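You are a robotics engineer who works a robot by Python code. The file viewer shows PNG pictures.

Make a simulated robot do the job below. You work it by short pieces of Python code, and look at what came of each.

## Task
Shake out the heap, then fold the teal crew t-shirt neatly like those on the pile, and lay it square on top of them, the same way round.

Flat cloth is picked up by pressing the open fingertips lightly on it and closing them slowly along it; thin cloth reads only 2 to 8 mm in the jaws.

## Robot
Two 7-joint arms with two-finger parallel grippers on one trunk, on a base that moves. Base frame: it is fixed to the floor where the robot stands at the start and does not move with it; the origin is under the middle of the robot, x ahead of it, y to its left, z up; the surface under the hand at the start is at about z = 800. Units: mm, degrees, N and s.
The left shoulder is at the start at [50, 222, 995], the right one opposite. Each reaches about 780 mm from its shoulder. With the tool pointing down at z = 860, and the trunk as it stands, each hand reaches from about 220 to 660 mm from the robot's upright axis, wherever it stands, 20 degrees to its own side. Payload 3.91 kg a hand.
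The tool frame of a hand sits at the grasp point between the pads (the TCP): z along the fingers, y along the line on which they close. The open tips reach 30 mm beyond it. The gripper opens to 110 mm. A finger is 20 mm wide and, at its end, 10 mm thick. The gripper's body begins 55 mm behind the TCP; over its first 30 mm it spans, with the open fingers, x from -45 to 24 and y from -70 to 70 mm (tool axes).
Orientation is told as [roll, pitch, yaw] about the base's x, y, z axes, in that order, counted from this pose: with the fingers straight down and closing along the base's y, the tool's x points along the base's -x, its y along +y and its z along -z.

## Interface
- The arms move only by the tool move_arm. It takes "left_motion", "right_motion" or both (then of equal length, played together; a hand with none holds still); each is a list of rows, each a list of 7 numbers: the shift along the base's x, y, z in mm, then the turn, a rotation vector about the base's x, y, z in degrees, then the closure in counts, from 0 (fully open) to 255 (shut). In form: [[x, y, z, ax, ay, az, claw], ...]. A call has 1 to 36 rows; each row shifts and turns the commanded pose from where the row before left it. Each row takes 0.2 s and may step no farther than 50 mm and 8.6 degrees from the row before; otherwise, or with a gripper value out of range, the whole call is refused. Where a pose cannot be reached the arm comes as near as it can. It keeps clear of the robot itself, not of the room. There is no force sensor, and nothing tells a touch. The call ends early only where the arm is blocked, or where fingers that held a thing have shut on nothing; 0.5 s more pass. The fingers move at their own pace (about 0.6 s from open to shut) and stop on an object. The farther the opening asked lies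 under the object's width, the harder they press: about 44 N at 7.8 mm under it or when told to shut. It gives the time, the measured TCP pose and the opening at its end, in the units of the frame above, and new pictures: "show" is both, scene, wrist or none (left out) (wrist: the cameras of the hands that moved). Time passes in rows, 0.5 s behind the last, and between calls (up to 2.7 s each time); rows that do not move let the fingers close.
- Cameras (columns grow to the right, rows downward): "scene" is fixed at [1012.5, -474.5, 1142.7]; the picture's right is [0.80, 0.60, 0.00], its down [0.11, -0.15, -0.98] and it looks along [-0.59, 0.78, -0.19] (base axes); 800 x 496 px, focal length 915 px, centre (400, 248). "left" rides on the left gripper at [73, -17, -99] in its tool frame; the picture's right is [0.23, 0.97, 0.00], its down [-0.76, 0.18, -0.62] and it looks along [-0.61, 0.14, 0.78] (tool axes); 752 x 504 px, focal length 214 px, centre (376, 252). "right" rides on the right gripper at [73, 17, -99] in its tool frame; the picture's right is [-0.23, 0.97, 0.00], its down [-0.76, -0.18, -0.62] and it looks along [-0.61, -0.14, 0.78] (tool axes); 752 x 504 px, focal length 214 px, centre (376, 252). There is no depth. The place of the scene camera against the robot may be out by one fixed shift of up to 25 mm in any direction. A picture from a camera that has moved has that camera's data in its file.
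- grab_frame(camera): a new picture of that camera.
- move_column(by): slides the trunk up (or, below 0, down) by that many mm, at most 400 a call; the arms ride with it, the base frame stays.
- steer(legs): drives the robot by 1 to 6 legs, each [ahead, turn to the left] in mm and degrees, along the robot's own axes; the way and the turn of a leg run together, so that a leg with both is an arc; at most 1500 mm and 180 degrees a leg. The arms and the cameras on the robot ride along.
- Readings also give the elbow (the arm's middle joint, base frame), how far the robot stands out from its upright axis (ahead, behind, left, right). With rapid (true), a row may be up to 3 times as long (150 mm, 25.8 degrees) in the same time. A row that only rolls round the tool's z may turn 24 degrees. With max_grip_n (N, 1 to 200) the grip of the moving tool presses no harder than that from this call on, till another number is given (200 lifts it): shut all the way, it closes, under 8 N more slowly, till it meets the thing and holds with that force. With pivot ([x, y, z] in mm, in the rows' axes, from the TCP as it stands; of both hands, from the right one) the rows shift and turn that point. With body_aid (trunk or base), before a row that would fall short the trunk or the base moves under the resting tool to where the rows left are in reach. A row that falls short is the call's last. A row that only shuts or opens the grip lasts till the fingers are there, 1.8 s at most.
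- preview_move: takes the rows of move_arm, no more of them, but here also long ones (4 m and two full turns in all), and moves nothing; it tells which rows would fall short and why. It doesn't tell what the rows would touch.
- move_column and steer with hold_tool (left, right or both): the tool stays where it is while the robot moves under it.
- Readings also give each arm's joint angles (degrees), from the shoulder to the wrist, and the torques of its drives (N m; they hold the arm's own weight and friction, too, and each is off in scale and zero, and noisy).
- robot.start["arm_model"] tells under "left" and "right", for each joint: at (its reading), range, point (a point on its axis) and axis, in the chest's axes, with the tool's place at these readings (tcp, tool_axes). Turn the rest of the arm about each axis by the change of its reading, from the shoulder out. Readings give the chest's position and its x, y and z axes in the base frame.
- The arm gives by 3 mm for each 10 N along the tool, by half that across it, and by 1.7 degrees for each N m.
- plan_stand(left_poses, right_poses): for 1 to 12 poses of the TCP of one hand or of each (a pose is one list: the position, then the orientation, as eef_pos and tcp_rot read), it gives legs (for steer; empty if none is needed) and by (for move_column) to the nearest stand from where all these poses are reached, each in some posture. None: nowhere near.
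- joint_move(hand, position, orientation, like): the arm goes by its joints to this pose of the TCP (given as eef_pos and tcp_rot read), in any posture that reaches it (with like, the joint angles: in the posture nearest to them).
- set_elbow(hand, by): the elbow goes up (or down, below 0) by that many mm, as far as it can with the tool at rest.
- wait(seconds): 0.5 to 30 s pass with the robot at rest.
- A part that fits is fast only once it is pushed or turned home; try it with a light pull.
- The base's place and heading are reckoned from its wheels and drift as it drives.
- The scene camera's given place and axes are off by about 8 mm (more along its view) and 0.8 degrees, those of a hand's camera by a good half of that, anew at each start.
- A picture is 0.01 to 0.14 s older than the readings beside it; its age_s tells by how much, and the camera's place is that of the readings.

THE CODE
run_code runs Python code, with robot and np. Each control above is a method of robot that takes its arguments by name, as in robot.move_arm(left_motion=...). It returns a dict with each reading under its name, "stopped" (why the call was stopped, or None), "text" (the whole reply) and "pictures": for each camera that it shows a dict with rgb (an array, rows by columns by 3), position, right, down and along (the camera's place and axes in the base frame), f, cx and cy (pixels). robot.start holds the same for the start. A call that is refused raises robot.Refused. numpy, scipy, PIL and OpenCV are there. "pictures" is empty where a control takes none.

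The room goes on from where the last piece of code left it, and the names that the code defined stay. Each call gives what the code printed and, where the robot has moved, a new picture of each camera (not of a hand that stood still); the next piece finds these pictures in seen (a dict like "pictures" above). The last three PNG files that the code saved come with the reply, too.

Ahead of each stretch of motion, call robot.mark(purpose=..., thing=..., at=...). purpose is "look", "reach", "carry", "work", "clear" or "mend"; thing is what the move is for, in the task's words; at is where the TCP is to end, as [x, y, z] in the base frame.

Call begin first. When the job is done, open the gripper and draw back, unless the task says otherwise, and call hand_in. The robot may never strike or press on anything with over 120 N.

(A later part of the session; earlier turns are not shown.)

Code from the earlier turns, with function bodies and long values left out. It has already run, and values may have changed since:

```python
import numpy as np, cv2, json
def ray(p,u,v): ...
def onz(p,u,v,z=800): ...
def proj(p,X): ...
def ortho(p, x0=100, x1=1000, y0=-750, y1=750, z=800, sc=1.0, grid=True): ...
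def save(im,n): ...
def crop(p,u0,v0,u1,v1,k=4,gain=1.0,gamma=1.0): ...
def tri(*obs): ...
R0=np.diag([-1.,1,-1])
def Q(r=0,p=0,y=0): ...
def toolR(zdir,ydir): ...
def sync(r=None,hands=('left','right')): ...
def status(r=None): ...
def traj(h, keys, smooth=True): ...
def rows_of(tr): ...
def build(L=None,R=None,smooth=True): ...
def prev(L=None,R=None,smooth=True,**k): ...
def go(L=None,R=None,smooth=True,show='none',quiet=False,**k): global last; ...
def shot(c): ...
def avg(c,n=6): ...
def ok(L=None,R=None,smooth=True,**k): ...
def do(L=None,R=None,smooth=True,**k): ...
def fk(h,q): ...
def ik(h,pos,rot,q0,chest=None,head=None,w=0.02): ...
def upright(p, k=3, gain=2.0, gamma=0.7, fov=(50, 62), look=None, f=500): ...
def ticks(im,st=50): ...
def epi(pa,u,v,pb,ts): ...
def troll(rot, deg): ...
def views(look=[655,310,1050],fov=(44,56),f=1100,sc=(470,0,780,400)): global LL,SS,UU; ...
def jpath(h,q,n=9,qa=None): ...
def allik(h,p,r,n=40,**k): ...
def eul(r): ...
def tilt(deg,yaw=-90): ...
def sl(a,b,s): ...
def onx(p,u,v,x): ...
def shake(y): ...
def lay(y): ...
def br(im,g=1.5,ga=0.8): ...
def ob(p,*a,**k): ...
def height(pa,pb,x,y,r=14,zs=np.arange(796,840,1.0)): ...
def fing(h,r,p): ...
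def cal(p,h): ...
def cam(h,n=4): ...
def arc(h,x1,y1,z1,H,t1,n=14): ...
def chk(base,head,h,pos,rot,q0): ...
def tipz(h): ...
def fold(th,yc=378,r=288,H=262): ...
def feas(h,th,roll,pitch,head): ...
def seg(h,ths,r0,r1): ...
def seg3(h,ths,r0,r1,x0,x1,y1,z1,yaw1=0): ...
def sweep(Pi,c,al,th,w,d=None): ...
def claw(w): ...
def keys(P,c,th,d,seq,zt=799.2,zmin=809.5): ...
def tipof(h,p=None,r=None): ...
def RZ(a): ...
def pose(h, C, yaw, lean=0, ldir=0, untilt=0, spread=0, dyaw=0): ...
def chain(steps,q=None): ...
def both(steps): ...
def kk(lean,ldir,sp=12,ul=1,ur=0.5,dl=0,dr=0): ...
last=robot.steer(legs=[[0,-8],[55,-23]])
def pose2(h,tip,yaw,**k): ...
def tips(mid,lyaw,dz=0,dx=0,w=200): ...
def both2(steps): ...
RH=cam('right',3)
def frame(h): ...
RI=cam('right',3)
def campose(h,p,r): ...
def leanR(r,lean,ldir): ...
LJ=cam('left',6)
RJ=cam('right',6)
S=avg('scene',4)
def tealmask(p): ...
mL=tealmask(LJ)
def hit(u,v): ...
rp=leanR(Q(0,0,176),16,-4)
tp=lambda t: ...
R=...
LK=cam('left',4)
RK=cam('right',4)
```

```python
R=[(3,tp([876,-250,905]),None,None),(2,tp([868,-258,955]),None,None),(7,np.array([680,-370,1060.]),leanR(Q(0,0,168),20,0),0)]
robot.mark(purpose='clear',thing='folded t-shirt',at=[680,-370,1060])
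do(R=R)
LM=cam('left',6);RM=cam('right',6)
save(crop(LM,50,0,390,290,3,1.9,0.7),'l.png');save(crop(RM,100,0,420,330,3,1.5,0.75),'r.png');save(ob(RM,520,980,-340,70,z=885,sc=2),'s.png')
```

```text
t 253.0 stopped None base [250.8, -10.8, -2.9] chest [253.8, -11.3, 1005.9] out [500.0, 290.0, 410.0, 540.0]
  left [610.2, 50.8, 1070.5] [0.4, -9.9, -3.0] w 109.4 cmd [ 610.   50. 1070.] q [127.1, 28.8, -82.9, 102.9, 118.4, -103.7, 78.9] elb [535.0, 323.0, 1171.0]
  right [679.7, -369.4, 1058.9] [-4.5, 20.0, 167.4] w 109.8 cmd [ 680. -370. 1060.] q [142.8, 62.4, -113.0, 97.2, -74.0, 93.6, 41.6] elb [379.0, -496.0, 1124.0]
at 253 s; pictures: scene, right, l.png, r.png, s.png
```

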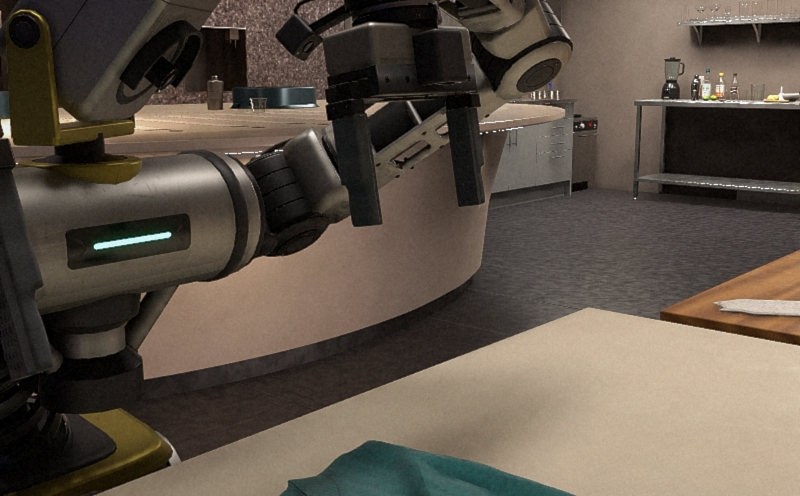

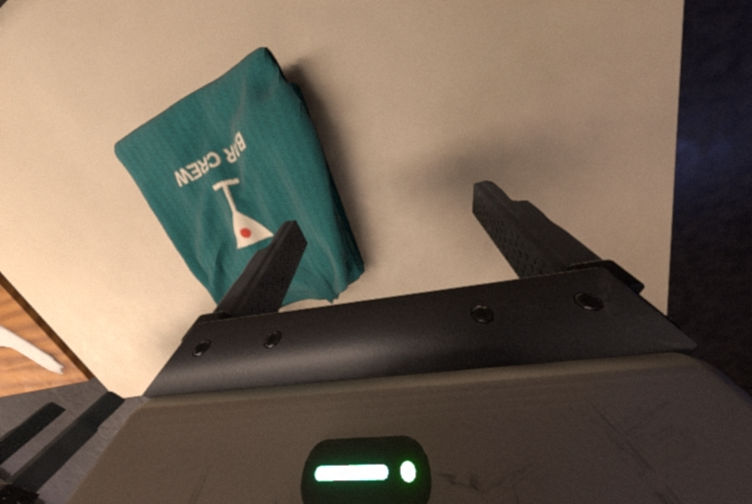

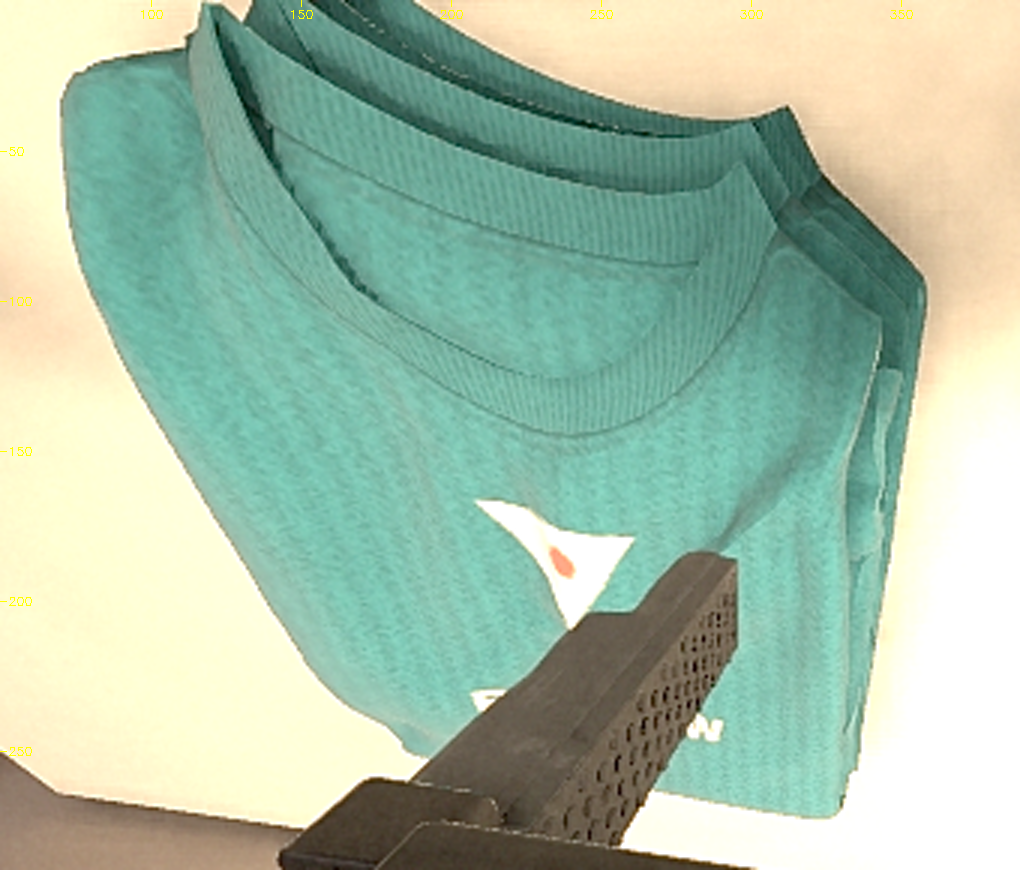

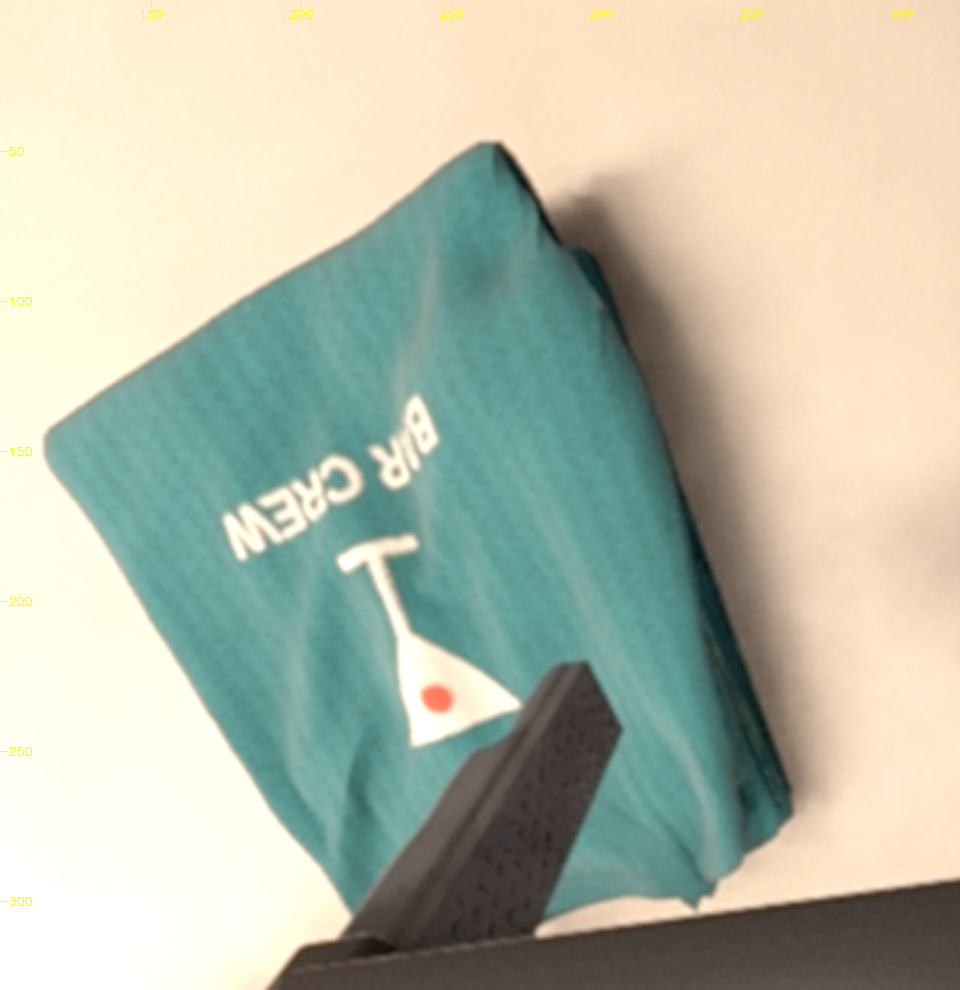

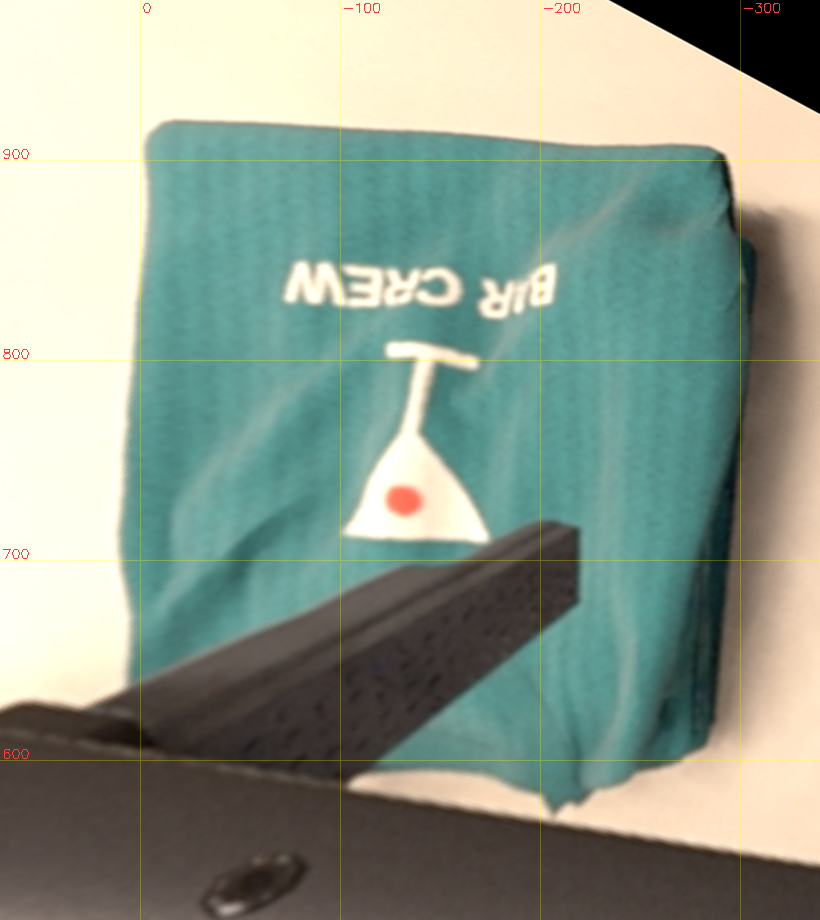

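```python
print('olive',tri((LM,237,187),(RM,245,232)),'pile olive was (714,-131)')
print('far left',tri((LM,330,271),(RM,115,148)),'far right',tri((LM,186,250),(RM,263,48)))
print('left shoulder',onz(LM,343,106,875),'pile',onz(LM,352,100,856))
print('collar tips',onz(LM,298,53,868),onz(LM,119,1,868),'pile',onz(LM,300,41,857))
L2=cam('left',6);print('change',np.abs(cv2.GaussianBlur(L2['rgb'].astype(np.float32),(0,0),2)-cv2.GaussianBlur(LM['rgb'].astype(np.float32),(0,0),2)).max())
status()
im=ob(RM,520,980,-340,70,z=885,sc=2)
P=np.array([[920,-14],[900,-281],[586,-263],[596,11]]);pts=np.stack([(70-P[:,1])*2,(980-P[:,0])*2],1).astype(np.int32)
cv2.polylines(im,[pts],True,(255,0,0),1);save(im,'s.png')
```

```text
olive (array([ 726. , -139.8,  890.1]), array([4.8, 4.8])) pile olive was (714,-131)
far left (array([914.9,  -7.8, 880.2]), array([3.8, 3.8])) far right (array([ 900.5, -289.4,  884.2]), array([3.7, 3.7]))
left shoulder [5.98797002e+02 1.72499802e-01 8.75000000e+02] pile [596.13136201   7.98154478 856.        ]
collar tips [563.84971788 -47.48967292 868.        ] [ 557.2095409  -202.41045037  868.        ] pile [556.00586424 -47.7494358  857.        ]
change 8.69342
t 253.0 stopped None base [250.8, -10.8, -2.9] chest [253.8, -11.3, 1005.9] out [500.0, 290.0, 410.0, 540.0]
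  left [610.2, 50.8, 1070.5] [0.4, -9.9, -3.0] w 109.4 cmd [ 610.   50. 1070.] q [127.1, 28.8, -82.9, 102.9, 118.4, -103.7, 78.9] elb [535.0, 323.0, 1171.0]
  right [679.7, -369.4, 1058.9] [-4.5, 20.0, 167.4] w 109.8 cmd [ 680. -370. 1060.] q [142.8, 62.4, -113.0, 97.2, -74.0, 93.6, 41.6] elb [379.0, -496.0, 1124.0]
at 253 s; pictures: s.png
```

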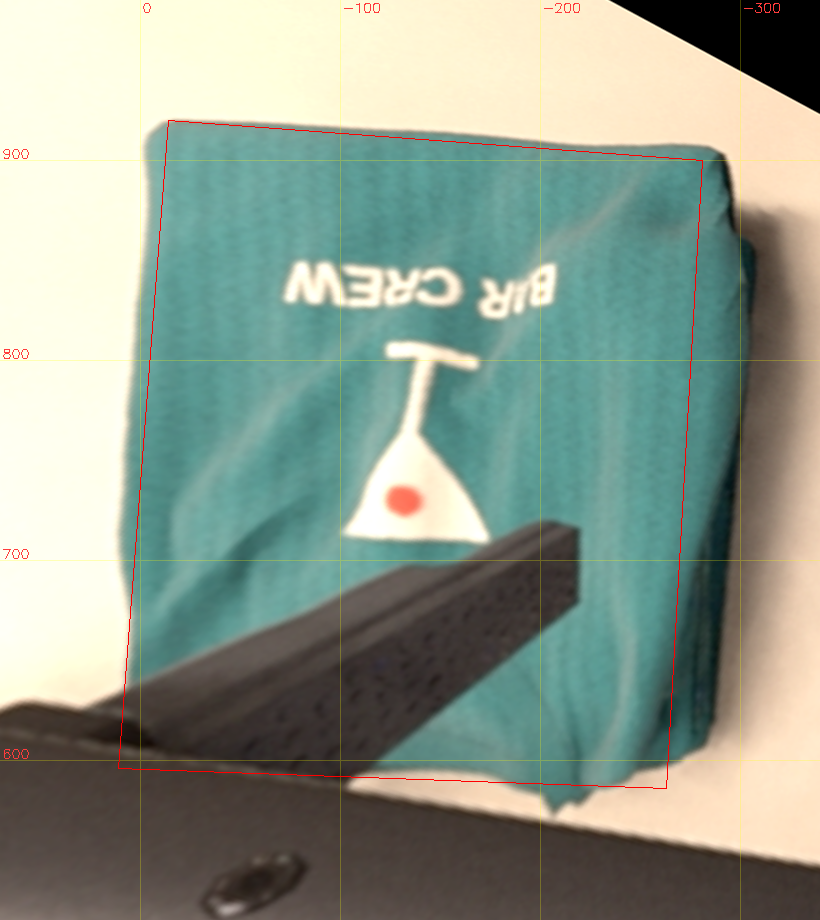

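Request:
hand_in()

```text
Handed in.
```

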